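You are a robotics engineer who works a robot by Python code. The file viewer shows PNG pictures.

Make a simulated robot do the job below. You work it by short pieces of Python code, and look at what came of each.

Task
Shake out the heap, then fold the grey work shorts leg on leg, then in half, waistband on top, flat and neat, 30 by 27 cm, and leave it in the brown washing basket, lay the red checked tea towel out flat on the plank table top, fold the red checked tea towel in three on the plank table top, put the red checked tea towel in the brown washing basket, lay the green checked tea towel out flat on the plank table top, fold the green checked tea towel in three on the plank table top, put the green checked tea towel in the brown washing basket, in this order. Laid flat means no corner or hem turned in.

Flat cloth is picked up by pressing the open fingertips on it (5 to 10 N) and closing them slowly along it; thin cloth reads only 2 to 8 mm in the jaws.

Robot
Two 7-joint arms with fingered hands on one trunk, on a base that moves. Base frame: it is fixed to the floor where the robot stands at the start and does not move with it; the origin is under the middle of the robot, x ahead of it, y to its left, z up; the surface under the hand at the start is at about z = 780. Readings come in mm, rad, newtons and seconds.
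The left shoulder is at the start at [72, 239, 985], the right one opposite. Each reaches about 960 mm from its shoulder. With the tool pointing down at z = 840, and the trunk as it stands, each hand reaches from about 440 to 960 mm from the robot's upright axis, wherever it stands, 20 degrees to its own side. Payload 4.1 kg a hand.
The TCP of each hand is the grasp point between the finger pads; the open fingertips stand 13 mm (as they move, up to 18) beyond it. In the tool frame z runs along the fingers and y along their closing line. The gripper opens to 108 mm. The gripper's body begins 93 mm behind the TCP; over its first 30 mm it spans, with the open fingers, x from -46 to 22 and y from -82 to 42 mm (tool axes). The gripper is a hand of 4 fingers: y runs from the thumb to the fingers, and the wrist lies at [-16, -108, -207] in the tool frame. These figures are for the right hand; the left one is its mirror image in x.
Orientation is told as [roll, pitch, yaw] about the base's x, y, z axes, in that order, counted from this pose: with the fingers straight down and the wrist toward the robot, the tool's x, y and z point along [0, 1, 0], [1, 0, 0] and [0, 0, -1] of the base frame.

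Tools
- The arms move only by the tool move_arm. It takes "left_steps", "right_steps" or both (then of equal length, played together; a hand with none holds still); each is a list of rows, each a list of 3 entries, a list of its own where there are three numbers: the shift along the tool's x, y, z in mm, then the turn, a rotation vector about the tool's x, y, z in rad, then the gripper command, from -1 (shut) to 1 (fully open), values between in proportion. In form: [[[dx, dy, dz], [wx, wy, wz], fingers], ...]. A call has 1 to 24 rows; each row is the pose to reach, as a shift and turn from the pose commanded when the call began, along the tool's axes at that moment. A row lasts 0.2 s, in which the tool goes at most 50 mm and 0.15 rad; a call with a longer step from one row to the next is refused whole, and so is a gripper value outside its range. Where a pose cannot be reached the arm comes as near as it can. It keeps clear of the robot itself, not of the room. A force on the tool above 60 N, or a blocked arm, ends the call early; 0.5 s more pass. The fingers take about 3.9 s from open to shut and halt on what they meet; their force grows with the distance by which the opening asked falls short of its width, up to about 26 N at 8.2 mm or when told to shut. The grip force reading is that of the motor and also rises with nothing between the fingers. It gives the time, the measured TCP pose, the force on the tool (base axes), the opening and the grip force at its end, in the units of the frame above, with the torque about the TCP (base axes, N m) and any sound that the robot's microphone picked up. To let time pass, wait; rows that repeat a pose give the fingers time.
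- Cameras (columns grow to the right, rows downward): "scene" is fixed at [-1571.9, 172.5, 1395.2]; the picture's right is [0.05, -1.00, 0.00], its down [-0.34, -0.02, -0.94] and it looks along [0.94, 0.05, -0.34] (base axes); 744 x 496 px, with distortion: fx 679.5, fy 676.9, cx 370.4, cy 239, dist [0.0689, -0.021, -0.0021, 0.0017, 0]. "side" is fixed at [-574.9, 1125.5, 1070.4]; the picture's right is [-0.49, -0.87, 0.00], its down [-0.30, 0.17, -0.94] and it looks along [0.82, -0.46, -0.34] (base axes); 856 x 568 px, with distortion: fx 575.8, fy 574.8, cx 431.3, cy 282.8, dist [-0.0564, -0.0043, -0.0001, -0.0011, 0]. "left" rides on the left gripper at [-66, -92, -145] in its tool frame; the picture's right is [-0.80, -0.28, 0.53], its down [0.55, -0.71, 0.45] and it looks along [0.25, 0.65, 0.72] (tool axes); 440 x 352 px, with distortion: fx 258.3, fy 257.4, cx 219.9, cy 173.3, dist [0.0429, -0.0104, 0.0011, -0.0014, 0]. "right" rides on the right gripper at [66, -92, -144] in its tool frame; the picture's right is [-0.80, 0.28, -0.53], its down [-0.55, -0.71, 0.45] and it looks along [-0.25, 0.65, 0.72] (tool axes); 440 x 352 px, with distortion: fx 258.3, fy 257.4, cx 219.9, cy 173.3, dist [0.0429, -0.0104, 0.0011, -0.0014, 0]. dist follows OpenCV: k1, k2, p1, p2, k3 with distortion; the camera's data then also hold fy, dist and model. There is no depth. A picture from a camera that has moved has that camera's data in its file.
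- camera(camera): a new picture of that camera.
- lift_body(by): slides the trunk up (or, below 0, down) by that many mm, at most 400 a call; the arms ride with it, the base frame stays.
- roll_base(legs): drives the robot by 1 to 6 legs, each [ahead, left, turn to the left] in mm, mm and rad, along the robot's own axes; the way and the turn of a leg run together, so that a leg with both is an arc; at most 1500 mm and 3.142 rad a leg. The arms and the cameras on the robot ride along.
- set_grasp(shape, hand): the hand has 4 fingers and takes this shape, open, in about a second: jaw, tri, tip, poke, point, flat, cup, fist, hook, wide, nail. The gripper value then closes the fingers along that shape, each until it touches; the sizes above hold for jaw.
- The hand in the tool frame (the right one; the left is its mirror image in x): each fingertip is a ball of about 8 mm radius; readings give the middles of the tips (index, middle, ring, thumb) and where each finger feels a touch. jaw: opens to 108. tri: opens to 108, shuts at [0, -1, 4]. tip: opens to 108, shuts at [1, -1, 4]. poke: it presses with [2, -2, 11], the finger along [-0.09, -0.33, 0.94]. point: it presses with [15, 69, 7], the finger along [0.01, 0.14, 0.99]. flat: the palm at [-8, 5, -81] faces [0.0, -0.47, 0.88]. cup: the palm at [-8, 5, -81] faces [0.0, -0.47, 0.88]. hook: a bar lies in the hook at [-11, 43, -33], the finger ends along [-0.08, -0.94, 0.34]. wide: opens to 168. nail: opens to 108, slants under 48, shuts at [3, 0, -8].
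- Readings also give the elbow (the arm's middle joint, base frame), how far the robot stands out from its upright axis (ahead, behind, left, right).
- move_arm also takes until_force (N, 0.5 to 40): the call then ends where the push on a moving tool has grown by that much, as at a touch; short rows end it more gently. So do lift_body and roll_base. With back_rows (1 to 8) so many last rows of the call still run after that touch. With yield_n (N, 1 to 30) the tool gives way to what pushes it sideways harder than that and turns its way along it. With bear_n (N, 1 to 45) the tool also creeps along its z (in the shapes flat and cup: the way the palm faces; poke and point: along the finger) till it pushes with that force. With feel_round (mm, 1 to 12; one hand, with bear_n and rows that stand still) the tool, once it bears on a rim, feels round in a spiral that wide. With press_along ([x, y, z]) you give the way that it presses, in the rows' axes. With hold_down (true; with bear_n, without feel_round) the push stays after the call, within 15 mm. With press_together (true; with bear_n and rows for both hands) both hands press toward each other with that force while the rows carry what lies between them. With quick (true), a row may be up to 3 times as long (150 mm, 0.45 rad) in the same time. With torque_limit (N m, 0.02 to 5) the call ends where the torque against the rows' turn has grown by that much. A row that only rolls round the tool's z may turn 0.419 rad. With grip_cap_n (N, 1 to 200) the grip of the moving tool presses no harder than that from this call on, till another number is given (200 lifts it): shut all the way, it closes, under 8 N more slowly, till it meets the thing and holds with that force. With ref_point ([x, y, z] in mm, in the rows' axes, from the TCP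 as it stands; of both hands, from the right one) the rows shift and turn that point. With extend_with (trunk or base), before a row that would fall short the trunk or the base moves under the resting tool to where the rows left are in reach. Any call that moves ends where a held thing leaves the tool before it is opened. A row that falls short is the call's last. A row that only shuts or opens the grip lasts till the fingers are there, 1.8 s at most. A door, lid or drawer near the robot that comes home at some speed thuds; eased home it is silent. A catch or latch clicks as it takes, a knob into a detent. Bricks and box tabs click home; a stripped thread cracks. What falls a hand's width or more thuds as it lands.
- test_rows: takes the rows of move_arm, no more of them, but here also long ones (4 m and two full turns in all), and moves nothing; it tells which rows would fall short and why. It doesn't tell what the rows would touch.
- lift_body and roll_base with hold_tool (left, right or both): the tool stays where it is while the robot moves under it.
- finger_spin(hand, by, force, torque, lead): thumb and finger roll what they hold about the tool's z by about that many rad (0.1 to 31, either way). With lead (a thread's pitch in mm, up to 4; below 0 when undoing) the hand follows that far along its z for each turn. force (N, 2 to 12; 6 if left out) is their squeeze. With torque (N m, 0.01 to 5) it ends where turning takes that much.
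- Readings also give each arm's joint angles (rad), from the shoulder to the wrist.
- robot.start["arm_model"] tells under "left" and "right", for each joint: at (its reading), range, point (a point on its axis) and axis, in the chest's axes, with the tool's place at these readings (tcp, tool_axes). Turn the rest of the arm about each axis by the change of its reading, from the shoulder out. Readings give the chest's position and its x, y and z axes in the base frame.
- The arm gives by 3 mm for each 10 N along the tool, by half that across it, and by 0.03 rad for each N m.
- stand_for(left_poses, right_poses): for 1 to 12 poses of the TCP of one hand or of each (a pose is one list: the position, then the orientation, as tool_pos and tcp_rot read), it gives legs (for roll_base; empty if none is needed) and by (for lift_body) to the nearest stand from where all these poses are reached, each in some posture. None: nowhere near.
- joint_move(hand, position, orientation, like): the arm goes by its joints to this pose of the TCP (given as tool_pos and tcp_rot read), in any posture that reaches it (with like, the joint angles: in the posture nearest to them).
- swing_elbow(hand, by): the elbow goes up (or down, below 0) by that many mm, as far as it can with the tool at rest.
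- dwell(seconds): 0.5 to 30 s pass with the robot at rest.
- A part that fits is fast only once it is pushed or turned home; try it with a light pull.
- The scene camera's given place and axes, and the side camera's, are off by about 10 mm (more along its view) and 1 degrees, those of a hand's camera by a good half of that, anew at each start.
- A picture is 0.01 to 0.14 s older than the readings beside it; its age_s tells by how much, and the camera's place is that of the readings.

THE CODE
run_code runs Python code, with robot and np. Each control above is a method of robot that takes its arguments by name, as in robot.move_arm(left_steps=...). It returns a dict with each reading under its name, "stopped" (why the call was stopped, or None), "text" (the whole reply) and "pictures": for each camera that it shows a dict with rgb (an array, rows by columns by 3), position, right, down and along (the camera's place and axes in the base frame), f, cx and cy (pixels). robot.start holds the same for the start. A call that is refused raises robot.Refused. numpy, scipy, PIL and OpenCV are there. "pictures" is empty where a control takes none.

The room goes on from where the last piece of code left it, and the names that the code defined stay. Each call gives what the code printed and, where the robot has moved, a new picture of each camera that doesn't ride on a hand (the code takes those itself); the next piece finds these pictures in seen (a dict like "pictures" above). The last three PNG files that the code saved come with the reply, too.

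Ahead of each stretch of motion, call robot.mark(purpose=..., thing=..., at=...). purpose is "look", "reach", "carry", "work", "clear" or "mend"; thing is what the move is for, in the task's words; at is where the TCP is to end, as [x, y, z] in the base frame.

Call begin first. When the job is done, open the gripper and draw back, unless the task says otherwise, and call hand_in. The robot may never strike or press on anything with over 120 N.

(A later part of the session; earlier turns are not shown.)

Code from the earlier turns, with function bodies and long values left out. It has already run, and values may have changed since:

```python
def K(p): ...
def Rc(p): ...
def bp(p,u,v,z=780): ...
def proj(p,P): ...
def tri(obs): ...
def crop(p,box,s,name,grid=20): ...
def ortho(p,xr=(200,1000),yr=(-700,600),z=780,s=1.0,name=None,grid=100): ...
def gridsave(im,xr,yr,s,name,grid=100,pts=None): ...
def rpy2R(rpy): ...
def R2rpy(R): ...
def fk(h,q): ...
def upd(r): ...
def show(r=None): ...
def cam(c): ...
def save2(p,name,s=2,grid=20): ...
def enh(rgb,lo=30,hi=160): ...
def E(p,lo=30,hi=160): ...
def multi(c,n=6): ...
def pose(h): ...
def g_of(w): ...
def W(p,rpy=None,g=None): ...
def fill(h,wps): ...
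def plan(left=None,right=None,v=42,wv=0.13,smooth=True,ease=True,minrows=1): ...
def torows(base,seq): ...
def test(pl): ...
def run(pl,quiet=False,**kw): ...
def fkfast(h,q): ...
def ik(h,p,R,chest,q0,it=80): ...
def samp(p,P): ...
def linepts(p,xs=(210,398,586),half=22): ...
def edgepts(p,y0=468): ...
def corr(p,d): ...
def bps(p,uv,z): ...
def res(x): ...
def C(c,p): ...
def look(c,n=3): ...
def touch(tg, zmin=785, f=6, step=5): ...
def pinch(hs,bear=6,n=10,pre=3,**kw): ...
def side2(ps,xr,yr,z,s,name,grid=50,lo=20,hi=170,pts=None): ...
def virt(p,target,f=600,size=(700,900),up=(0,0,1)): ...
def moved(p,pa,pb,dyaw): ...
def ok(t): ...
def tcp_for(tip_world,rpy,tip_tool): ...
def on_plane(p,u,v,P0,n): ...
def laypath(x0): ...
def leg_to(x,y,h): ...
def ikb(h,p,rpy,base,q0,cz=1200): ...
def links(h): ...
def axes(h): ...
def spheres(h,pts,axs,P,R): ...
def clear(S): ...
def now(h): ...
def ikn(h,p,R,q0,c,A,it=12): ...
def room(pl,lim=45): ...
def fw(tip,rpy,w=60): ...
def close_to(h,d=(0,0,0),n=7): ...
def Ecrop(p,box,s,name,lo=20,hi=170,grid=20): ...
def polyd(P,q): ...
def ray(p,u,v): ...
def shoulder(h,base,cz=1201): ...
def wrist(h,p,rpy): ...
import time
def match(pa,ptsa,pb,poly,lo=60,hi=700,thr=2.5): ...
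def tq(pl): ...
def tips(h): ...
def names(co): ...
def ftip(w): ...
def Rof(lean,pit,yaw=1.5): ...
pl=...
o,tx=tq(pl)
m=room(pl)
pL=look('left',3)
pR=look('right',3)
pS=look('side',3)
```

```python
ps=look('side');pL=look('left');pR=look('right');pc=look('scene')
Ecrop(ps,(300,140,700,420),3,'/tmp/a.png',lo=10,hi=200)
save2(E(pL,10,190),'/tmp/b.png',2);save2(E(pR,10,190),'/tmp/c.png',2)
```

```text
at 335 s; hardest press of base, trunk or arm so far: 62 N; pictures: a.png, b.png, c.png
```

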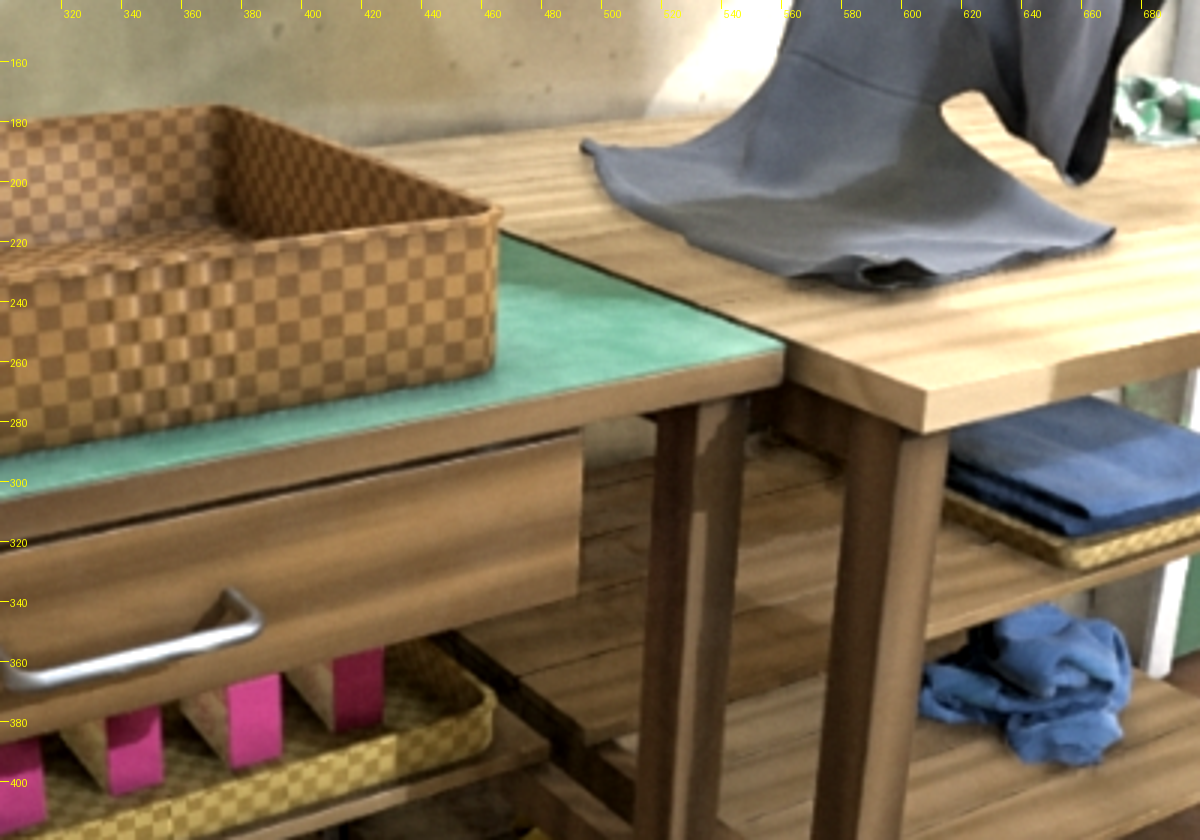

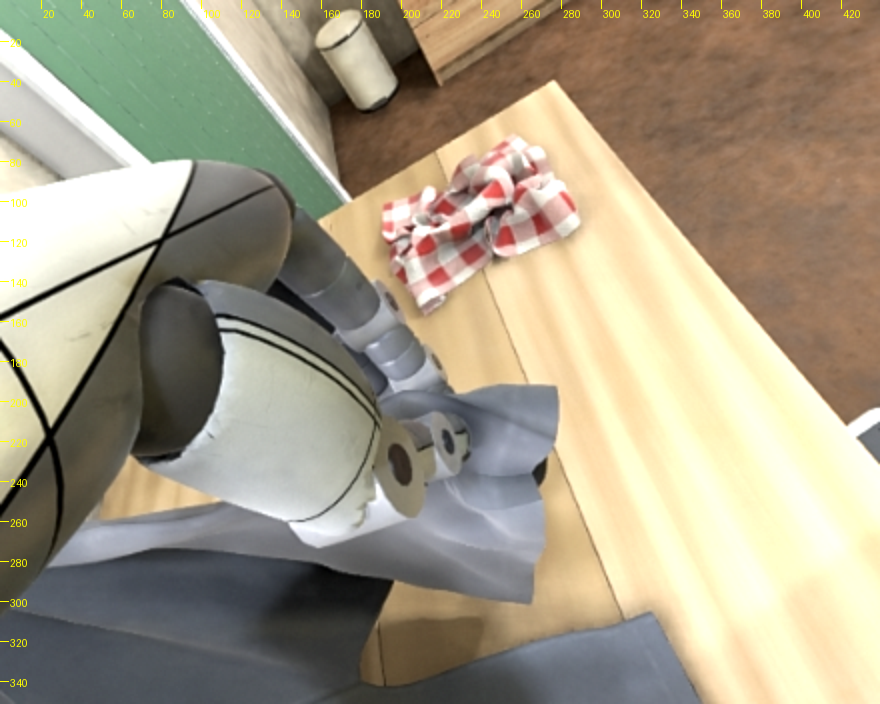

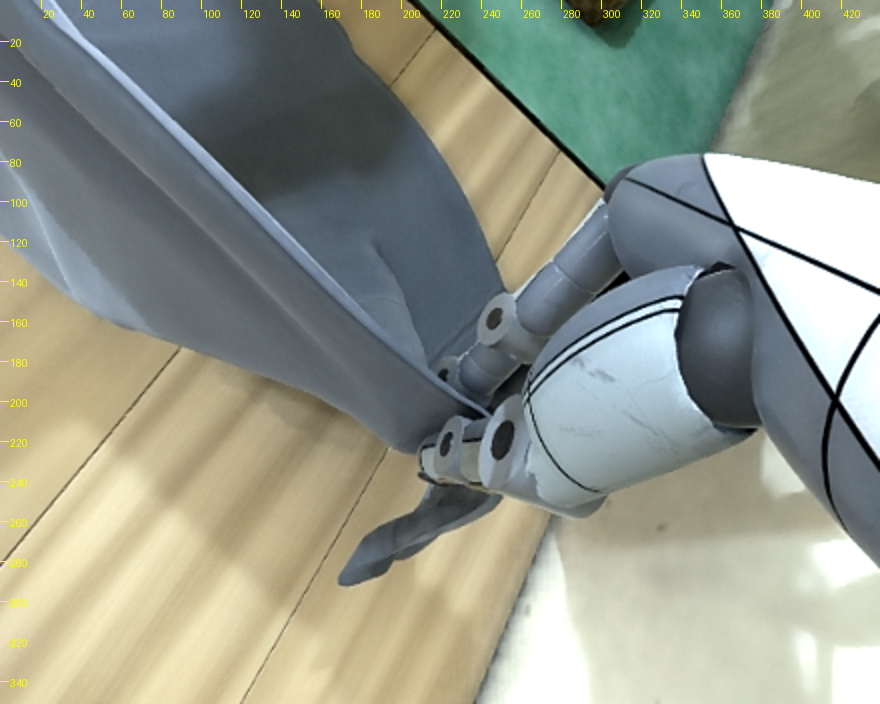

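```python
Ecrop(ps,(480,0,780,260),4,'/tmp/a.png',lo=10,hi=200)
save2(pc,'/tmp/b.png',2)
save2(ps,'/tmp/c.png',1)
```

```text
at 335 s; hardest press of base, trunk or arm so far: 62 N; pictures: a.png, b.png, c.png
```

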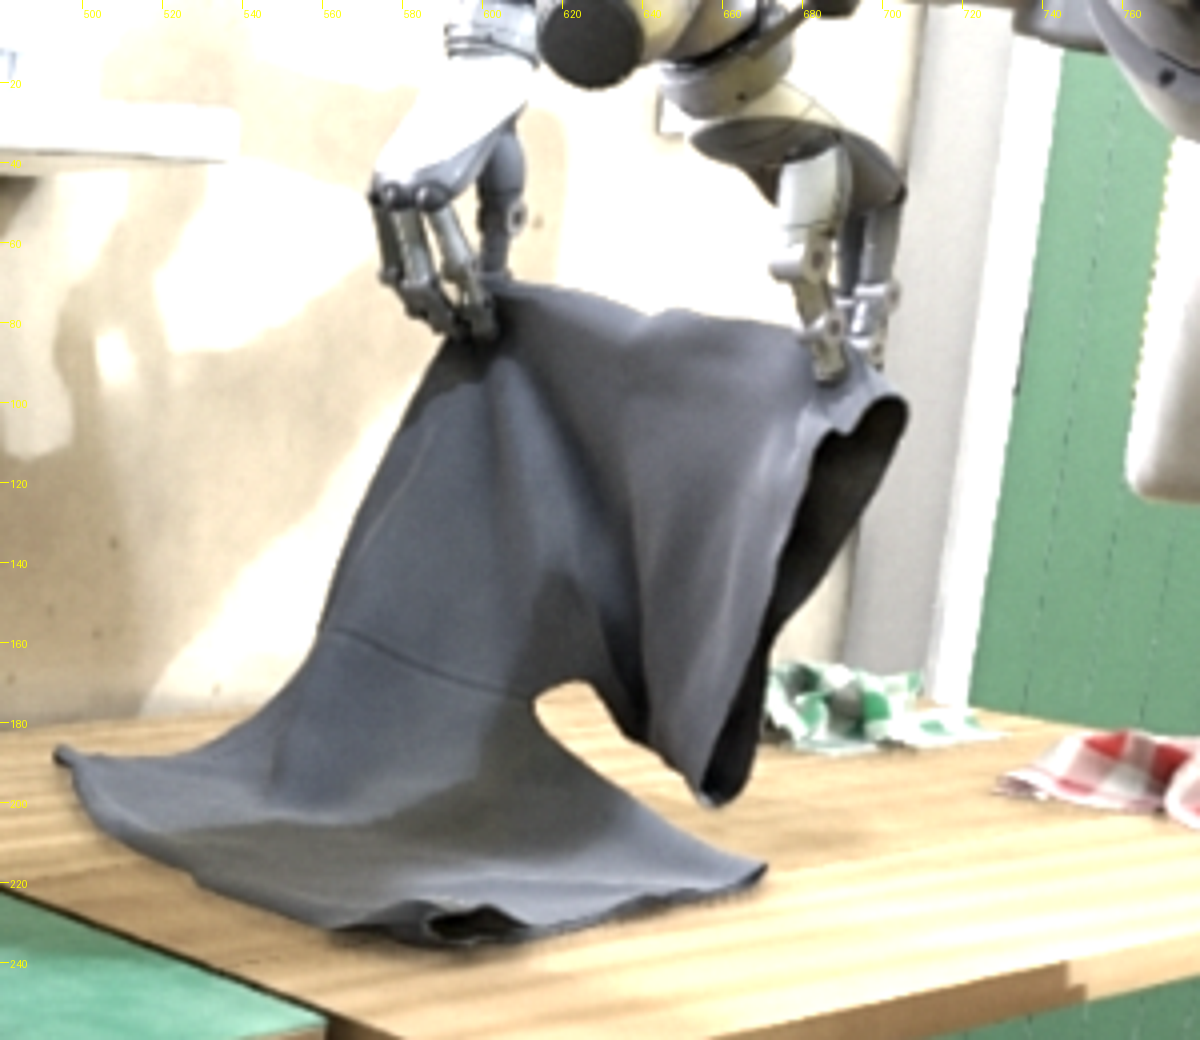

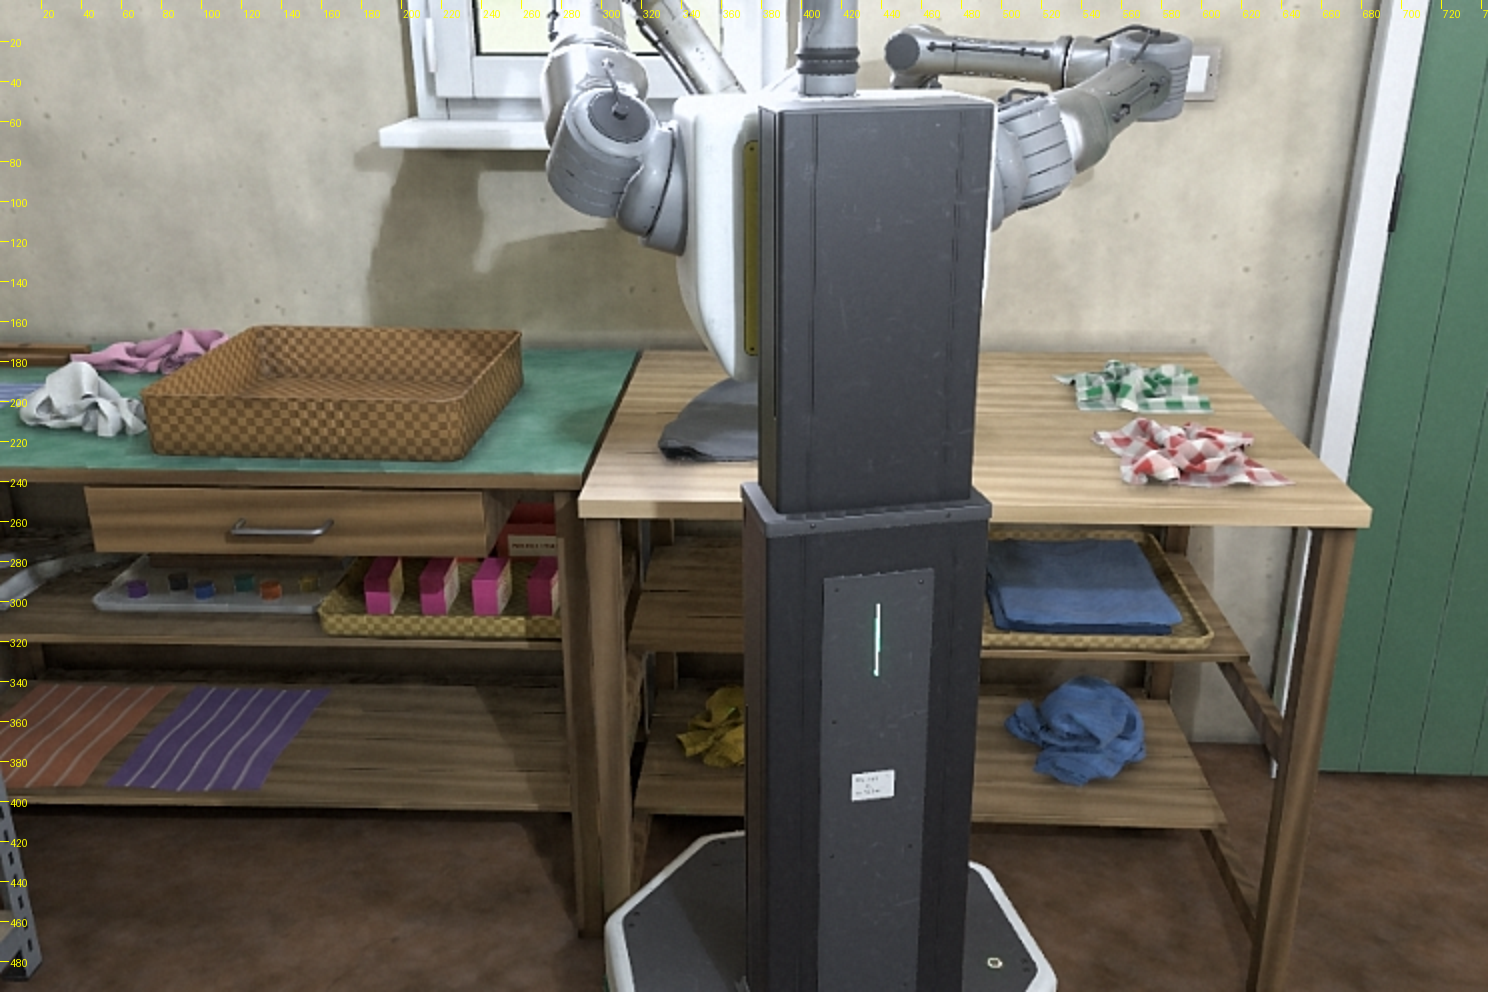

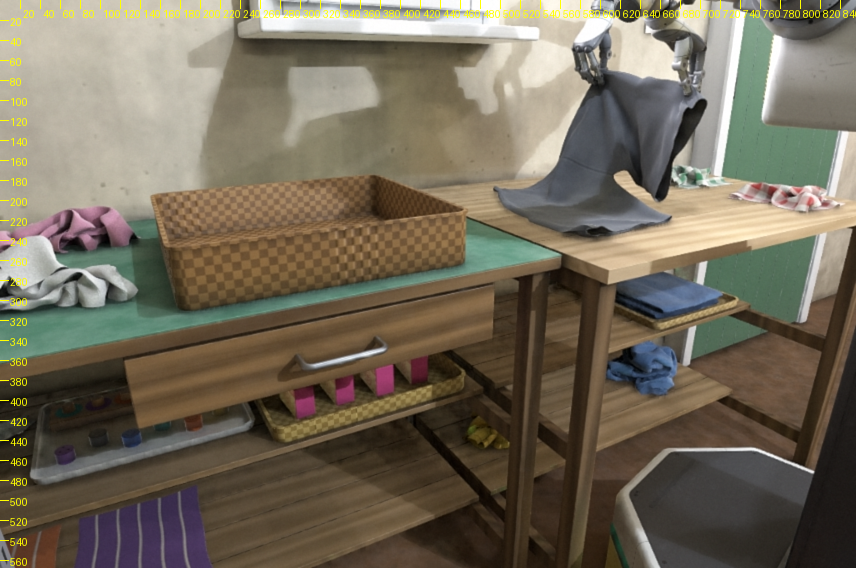

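```python
Lw=[W((212,112,1046),Rof(0.1,-0.05,-1.55)),W((214,172,1040),Rof(0.05,-0.2,-1.6)),W((216,255,998),Rof(0,-0.4,-1.65))]
Rw=[W((503,85,1017),Rof(-0.05,0.4,1.58)),W((503,150,995),Rof(-0.15,0.55,1.55)),W((503,215,953),Rof(-0.2,0.7,1.5))]
print(np.round(pose('left')[1],2), np.round(Rof(0.1,-0.05,-1.55),2),np.round(Rof(-0.1,0,-1.5),2),sep='\n')
pl=plan(left=Lw,right=Rw,v=22,wv=0.08)
print(len(pl['left']),[round(float(np.linalg.norm(a[0]-b[0]))) for a,b in zip(pl['left'],pl['right'])])
print(tq(pl));room(pl)
Lw2=Lw+[W((218,320,925),Rof(0,-0.5,-1.68)),W((218,355,830),Rof(0,-0.55,-1.7))]
Rw2=Rw+[W((505,265,900),Rof(-0.2,0.85,1.47)),W((505,295,830),Rof(-0.2,0.95,1.42))]
pl2=plan(left=Lw2,right=Rw2,v=30,wv=0.1);print(len(pl2['left']),tq(pl2));room(pl2)
```

```text
[[ 0.99  0.07 -0.11]
 [ 0.07 -1.   -0.01]
 [-0.11  0.   -0.99]]
[[ 0.99  0.03 -0.1 ]
 [ 0.02 -1.   -0.05]
 [-0.1   0.05 -0.99]]
[[ 0.99  0.07  0.1 ]
 [ 0.07 -1.    0.  ]
 [ 0.1   0.01 -1.  ]]
12 [295, 294, 293, 293, 293, 293, 293, 293, 293, 293, 293, 293]
(True, 'TEST 12 rows: every row is in reach')
ROOM left {} end q [ 1.75  1.05 -2.15  2.25  0.26  0.4   0.89]
ROOM right {'sill': (33, 'wrist', 9)} end q [ 1.51  0.63 -1.45  1.62  1.4  -1.44  0.07]
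16 (True, 'TEST 16 rows: every row is in reach')
ROOM left {'bk_near': (20, 'wrist', 15), 'bk_right': (18, 'wrist', 15)} end q [ 1.33  1.02 -2.19  1.84  0.21  0.78  0.55]
ROOM right {'sill': (29, 'wrist', 10)} end q [ 1.44  0.1  -1.6   0.86  1.4  -1.48 -0.05]
at 335 s; hardest press of base, trunk or arm so far: 62 N; pictures: scene, side
```

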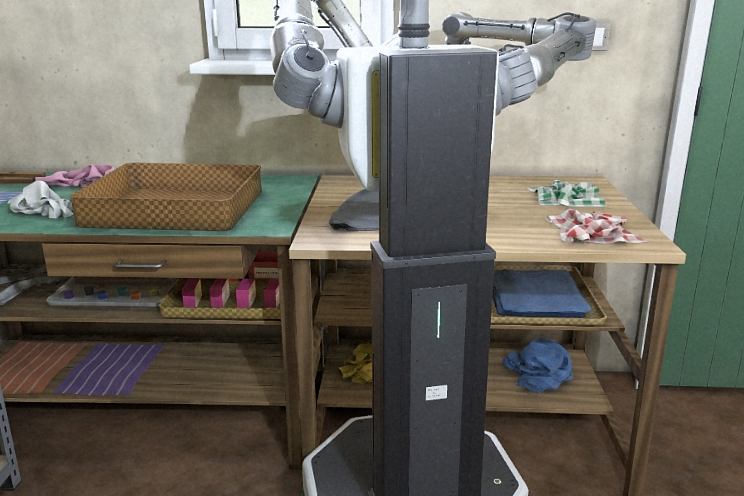

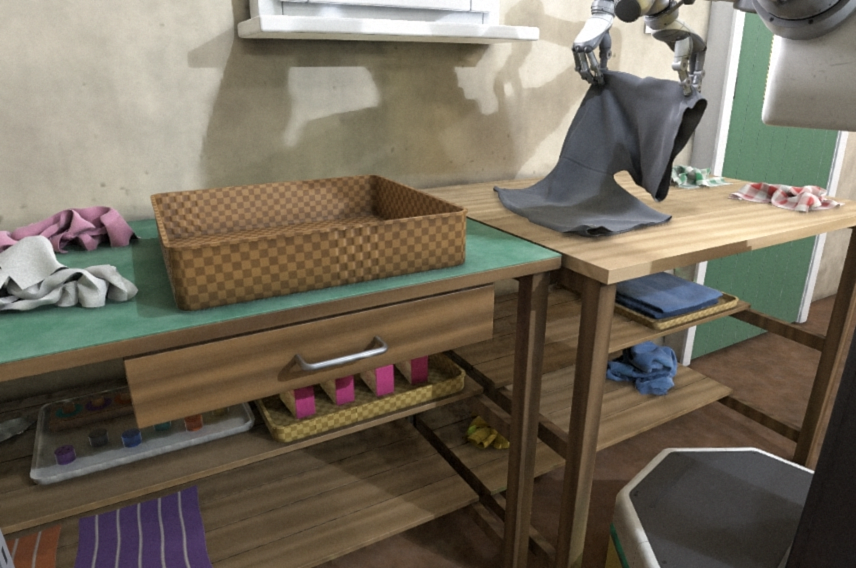

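```python
print(tri([(ps,657,201),(pL,265,301)]))
print('bottom inner corner',tri([(ps,671,217),(pL,326,306)]))
print('top hem outer',tri([(ps,704,99),(pL,278,193)]))
print('crotch',tri([(ps,614,173),(pL,181,340)]))
```

```text
(array([255.60016859,  90.44802166, 814.0383498 ]), [0.029424087504471206, 0.029424087504296977])
bottom inner corner (array([189.02140392, 116.55589859, 794.94975781]), [3.913982186684117, 3.9139821866840676])
top hem outer (array([ 170.79856442,   85.75897571, 1034.14431449]), [5.212814444633155, 5.21281444463315])
crotch (array([364.02154311, 111.65802935, 859.83094665]), [3.250021311006014, 3.250021311006104])
at 335 s; hardest press of base, trunk or arm so far: 62 N; pictures: none, as the robot has not moved
```

```python
Lw=[W((210,108,1040),Rof(0.1,-0.05,-1.55)),W((210,150,1028),Rof(0.05,-0.15,-1.6))]
Rw=[W((502,75,1015),Rof(-0.05,0.4,1.58)),W((501,122,992),Rof(-0.12,0.5,1.55))]
pl=plan(left=Lw,right=Rw,v=18,wv=0.08)
print(len(pl['left']),[round(float(np.linalg.norm(a[0]-b[0]))) for a,b in zip(pl['left'],pl['right'])])
o,t=tq(pl);print(t)
if o and room(pl)>15:
    robot.mark(purpose='work',thing='grey work shorts',at=[501,122,992])
    run(pl)
ps=look('side');pL=look('left');pR=look('right')
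Ecrop(ps,(460,0,760,260),4,'/tmp/a.png',lo=10,hi=200)
save2(E(pL,10,190),'/tmp/b.png',2);save2(E(pR,10,190),'/tmp/c.png',2)
```

```text
7 [296, 295, 295, 295, 295, 295, 295]
TEST 7 rows: every row is in reach
ROOM left {} end q [ 2.06  0.73 -2.12  2.28  0.41  0.14  1.19]
ROOM right {'sill': (44, 'palm', 6)} end q [ 1.44  0.97 -1.31  1.85  1.53 -1.33 -0.12]
t 336.9 stopped None base [-167.3, 140.8, 0.257] chest [-161.2, 147.2, 1196.2]
  left [208.8, 150.5, 1028.3] [-0.056, -0.152, -1.59] F [4.2, -4.2, -1.8] w 5.9 gf 25.7 elb [155.0, 553.0, 1415.0] q [2.06, 0.73, -2.12, 2.29, 0.42, 0.13, 1.2]
  right [501.3, 122.1, 992.7] [-0.141, 0.492, 1.487] F [-1.5, -1.8, -0.4] w 0.0 gf 26.1 elb [341.0, -188.0, 1246.0] q [1.44, 0.98, -1.31, 1.87, 1.53, -1.33, -0.12]
NOTE ["left joints allow a turn about the tool's z of: [6.283, -0.698]", "right joints allow a turn about the tool's z of: [3.316, -2.793]", 'hardest press of base, trunk or arm so far: 62 N', 'stops so far: 2']
at 338 s; hardest press of base, trunk or arm so far: 62 N; pictures: scene, side, a.png, b.png, c.png
```

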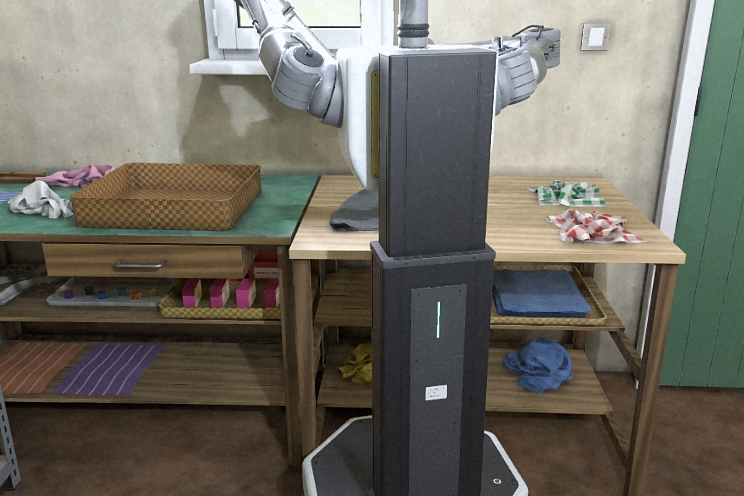

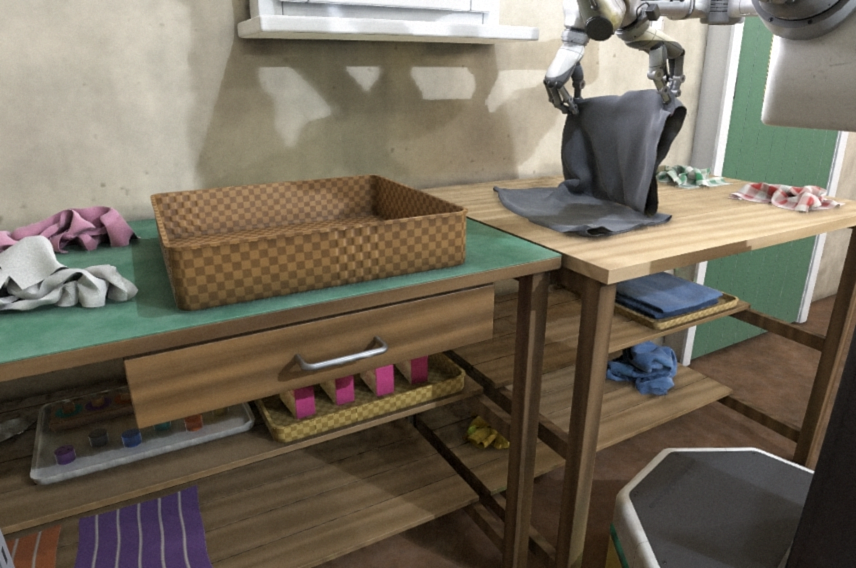

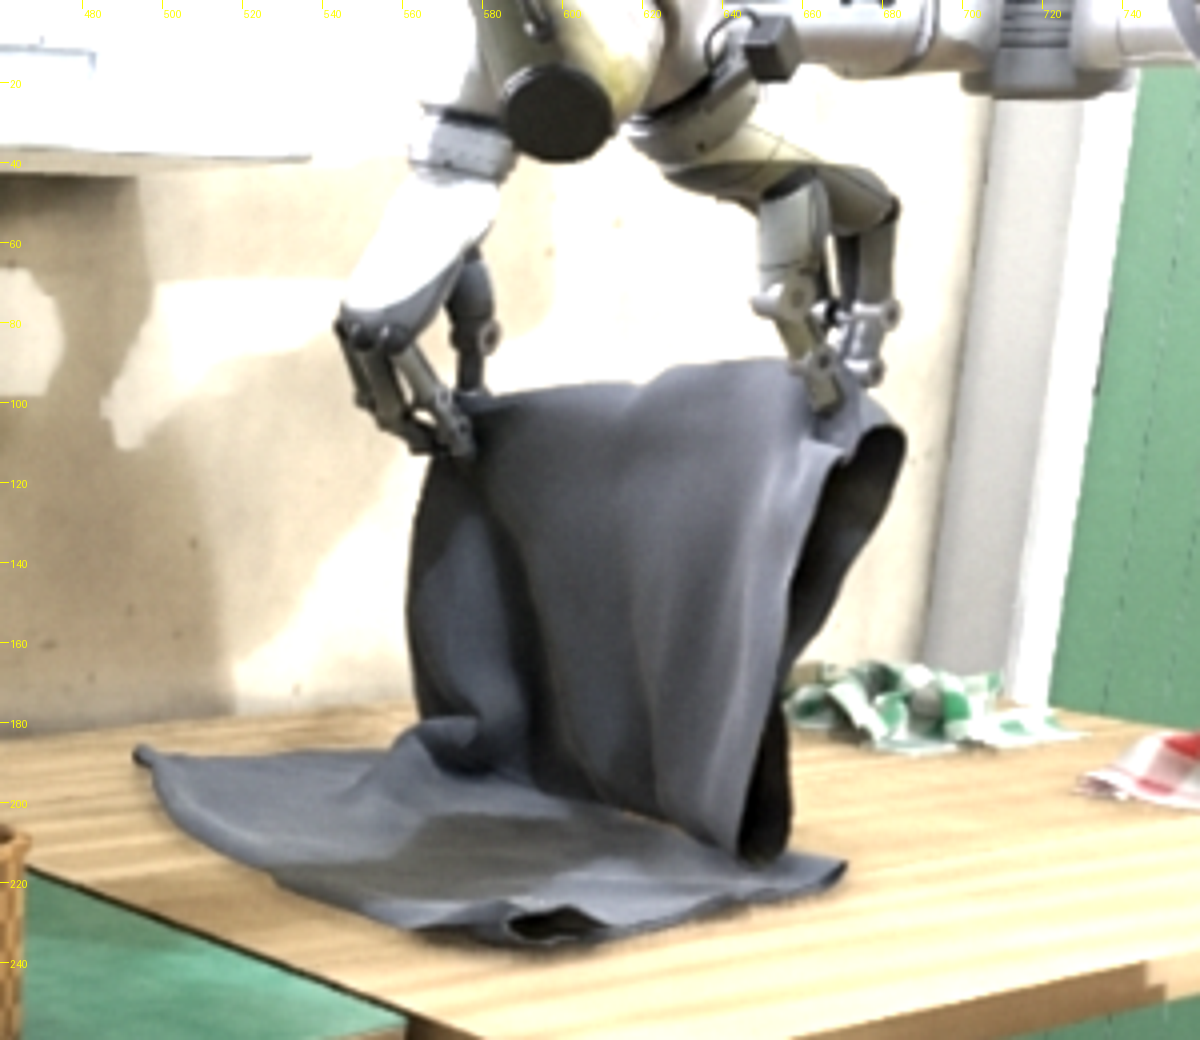

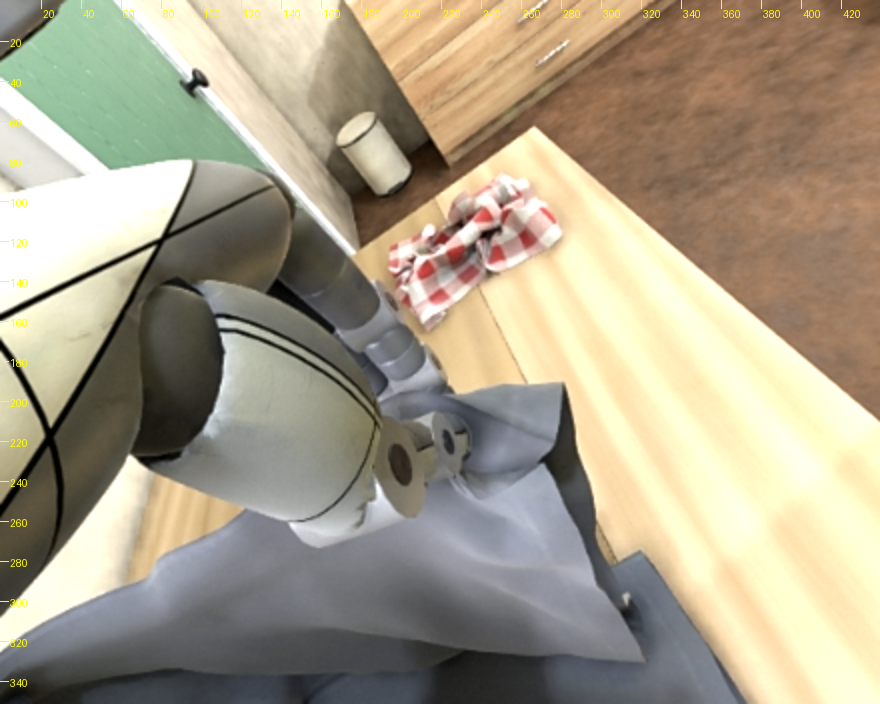

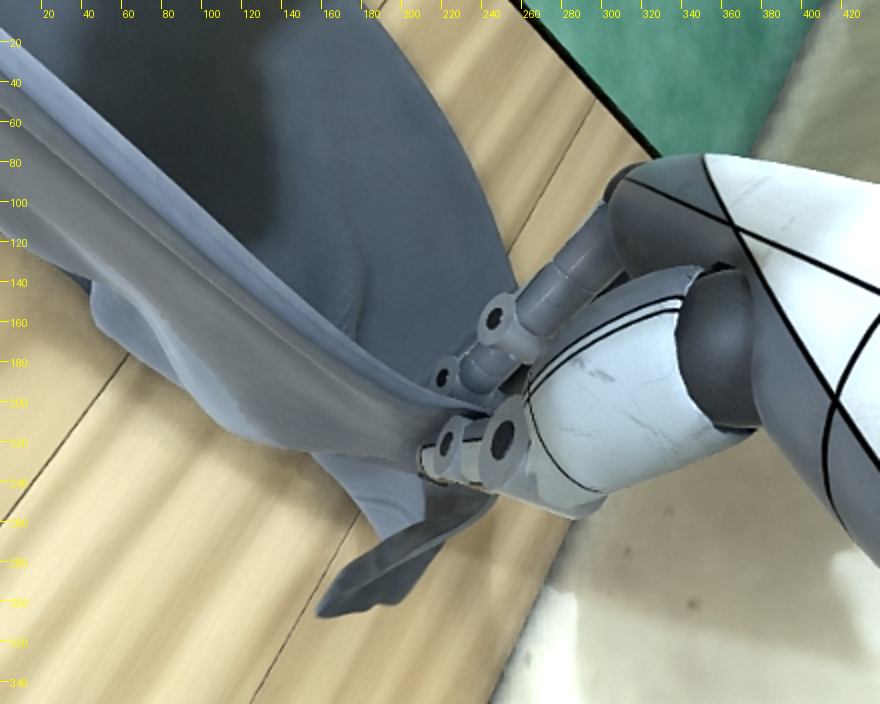

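```python
print(tri([(ps,650,214),(pL,321,330)]))
Lw=[W((207,122,1042),Rof(0.08,-0.1,-1.6)),W((207,108,1042),Rof(0.08,-0.05,-1.62)),W((210,106,1038),Rof(0.05,-0.05,-1.65)),W((211,107,1024),Rof(0.05,-0.05,-1.65))]
Rw=[W((499,85,1025),Rof(-0.1,0.4,1.55)),W((495,45,1028),Rof(-0.08,0.3,1.55)),W((491,35,985),Rof(-0.1,0.25,1.52)),W((491,42,966),Rof(-0.1,0.25,1.5))]
pl=plan(left=Lw,right=Rw,v=18,wv=0.08)
print(len(pl['left']),[round(float(np.linalg.norm(a[0]-b[0]))) for a,b in zip(pl['left'],pl['right'])])
o,t=tq(pl);print(t)
if o and room(pl)>15:
    robot.mark(purpose='mend',thing='grey work shorts',at=[491,42,966])
    run(pl)
ps=look('side');pL=look('left');pR=look('right')
Ecrop(ps,(460,0,760,260),4,'/tmp/a.png',lo=10,hi=200)
save2(E(pL,10,190),'/tmp/b.png',2);save2(E(pR,10,190),'/tmp/c.png',2)
```

```text
(array([212.53102749, 167.31258466, 802.50972903]), [4.06814921896926, 4.068149218969241])
10 [296, 295, 295, 295, 295, 295, 294, 294, 294, 293]
TEST 10 rows: every row is in reach
ROOM left {} end q [ 2.18  0.55 -2.13  2.19  0.47  0.17  1.26]
ROOM right {} end q [ 1.23  1.26 -1.21  2.    1.59 -1.05 -0.27]
t 340.7 stopped None base [-167.3, 140.8, 0.257] chest [-161.2, 146.2, 1196.8]
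  left [210.4, 106.6, 1023.8] [-0.056, -0.051, -1.649] F [4.7, -2.5, 0.6] w 5.9 gf 25.5 elb [168.0, 473.0, 1445.0] q [2.18, 0.54, -2.13, 2.19, 0.47, 0.18, 1.26]
  right [491.2, 42.8, 965.9] [-0.101, 0.243, 1.475] F [-1.4, -0.9, 1.9] w 0.0 gf 26.1 elb [283.0, -294.0, 1230.0] q [1.23, 1.26, -1.21, 2.01, 1.59, -1.05, -0.26]
NOTE ["left joints allow a turn about the tool's z of: [1.571, -2.269]", "right joints allow a turn about the tool's z of: [2.793, -2.967]", 'hardest press of base, trunk or arm so far: 62 N', 'stops so far: 2']
at 342 s; hardest press of base, trunk or arm so far: 62 N; pictures: scene, side, a.png, b.png, c.png
```

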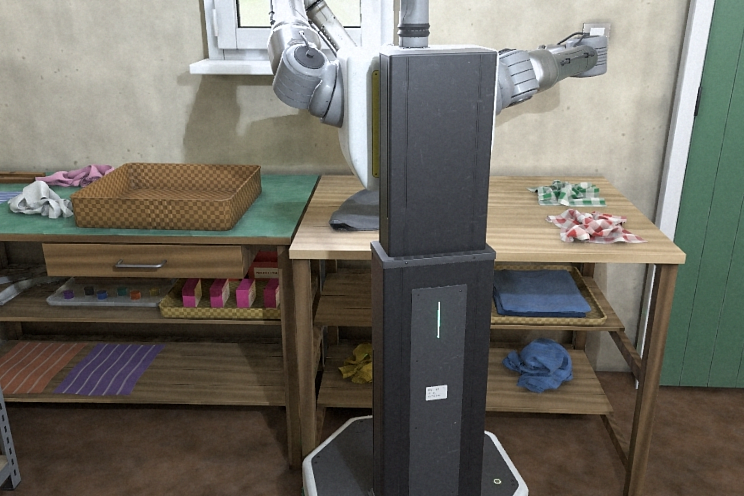

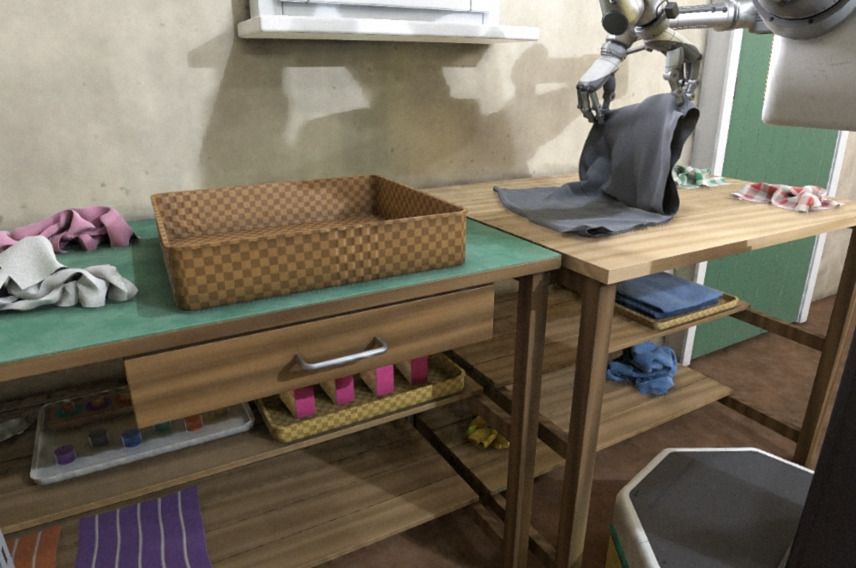

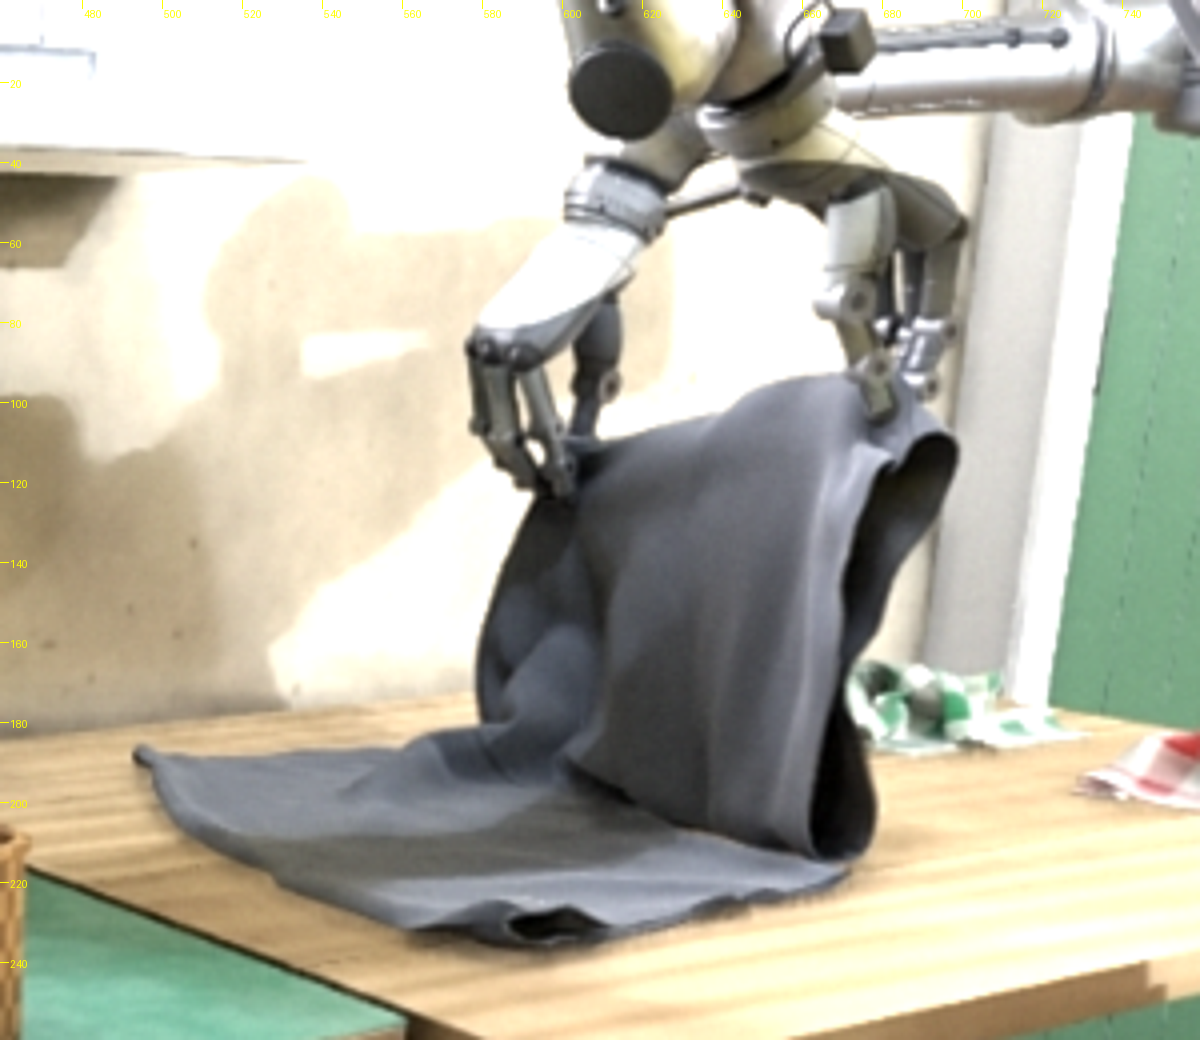

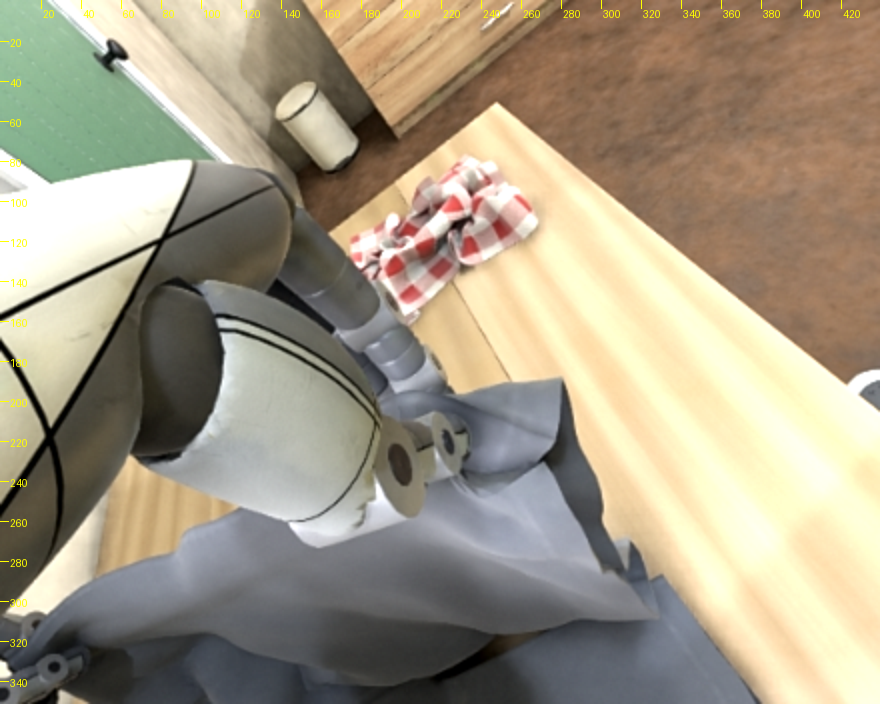

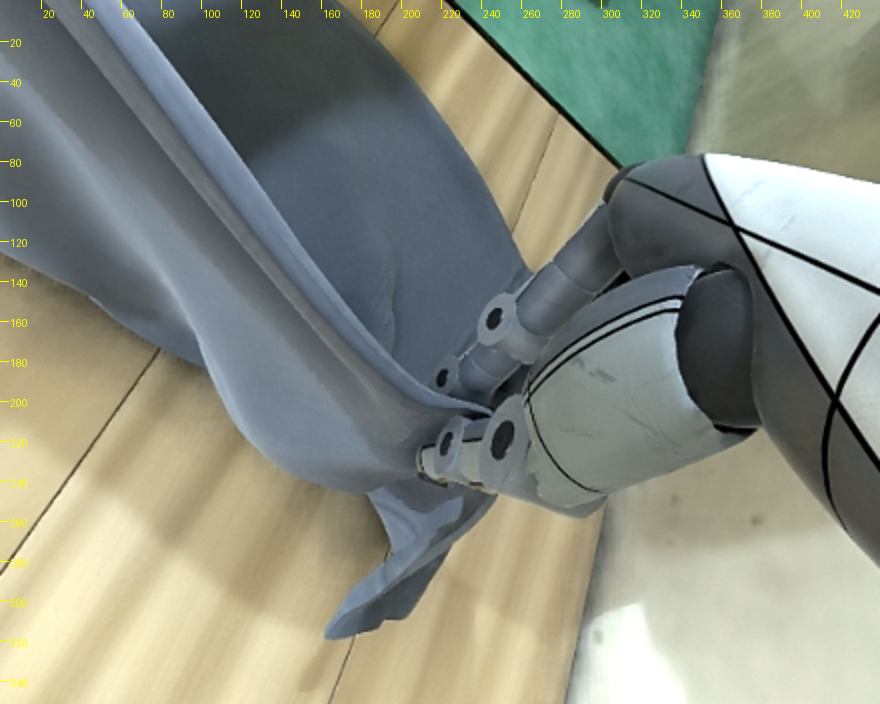

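```python
Lw=[W((212,190,1014),Rof(0.03,-0.2,-1.68)),W((215,265,974),Rof(0,-0.35,-1.7)),W((217,318,914),Rof(0,-0.45,-1.72)),W((218,340,868),Rof(0,-0.5,-1.72))]
Rw=[W((494,118,972),Rof(-0.15,0.45,1.5)),W((499,195,945),Rof(-0.2,0.65,1.47)),W((503,255,895),Rof(-0.2,0.8,1.44)),W((505,280,860),Rof(-0.2,0.88,1.42))]
pl=plan(left=Lw,right=Rw,v=24,wv=0.08)
print(len(pl['left']),[round(float(np.linalg.norm(a[0]-b[0]))) for a,b in zip(pl['left'],pl['right'])])
o,t=tq(pl);print(t)
if o and room(pl)>20:
    robot.mark(purpose='work',thing='grey work shorts',at=[505,280,860])
    run(pl)
ps=look('side');pL=look('left');pR=look('right')
Ecrop(ps,(440,60,740,280),4,'/tmp/a.png',lo=10,hi=200)
save2(E(pL,10,190),'/tmp/b.png',2);save2(E(pR,10,190),'/tmp/c.png',2)
```

```text
14 [294, 294, 294, 294, 294, 294, 294, 294, 294, 294, 293, 293, 293, 293]
TEST 14 rows: every row is in reach
ROOM left {} end q [ 1.45  1.03 -2.22  1.94  0.2   0.71  0.61]
ROOM right {'sill': (32, 'wrist', 9)} end q [ 1.46  0.26 -1.54  1.12  1.38 -1.48  0.04]
t 344.8 stopped None base [-167.3, 140.8, 0.257] chest [-161.2, 149.6, 1197.1]
  left [218.5, 341.8, 868.4] [0.007, -0.499, -1.726] F [0.8, -1.8, 1.3] w 5.9 gf 25.4 elb [87.0, 708.0, 1233.0] q [1.45, 1.04, -2.21, 1.95, 0.18, 0.69, 0.62]
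  right [504.3, 281.8, 860.9] [-0.298, 0.82, 1.194] F [-1.4, -2.6, 0.8] w 0.0 gf 26.2 elb [343.0, 62.0, 1164.0] q [1.46, 0.28, -1.54, 1.17, 1.36, -1.48, 0.07]
NOTE ["left joints allow a turn about the tool's z of: [6.283, -1.745]", "right joints allow a turn about the tool's z of: [1.92, -0.524]", 'hardest press of base, trunk or arm so far: 62 N', 'stops so far: 2']
at 346 s; hardest press of base, trunk or arm so far: 62 N; pictures: scene, side, a.png, b.png, c.png
```

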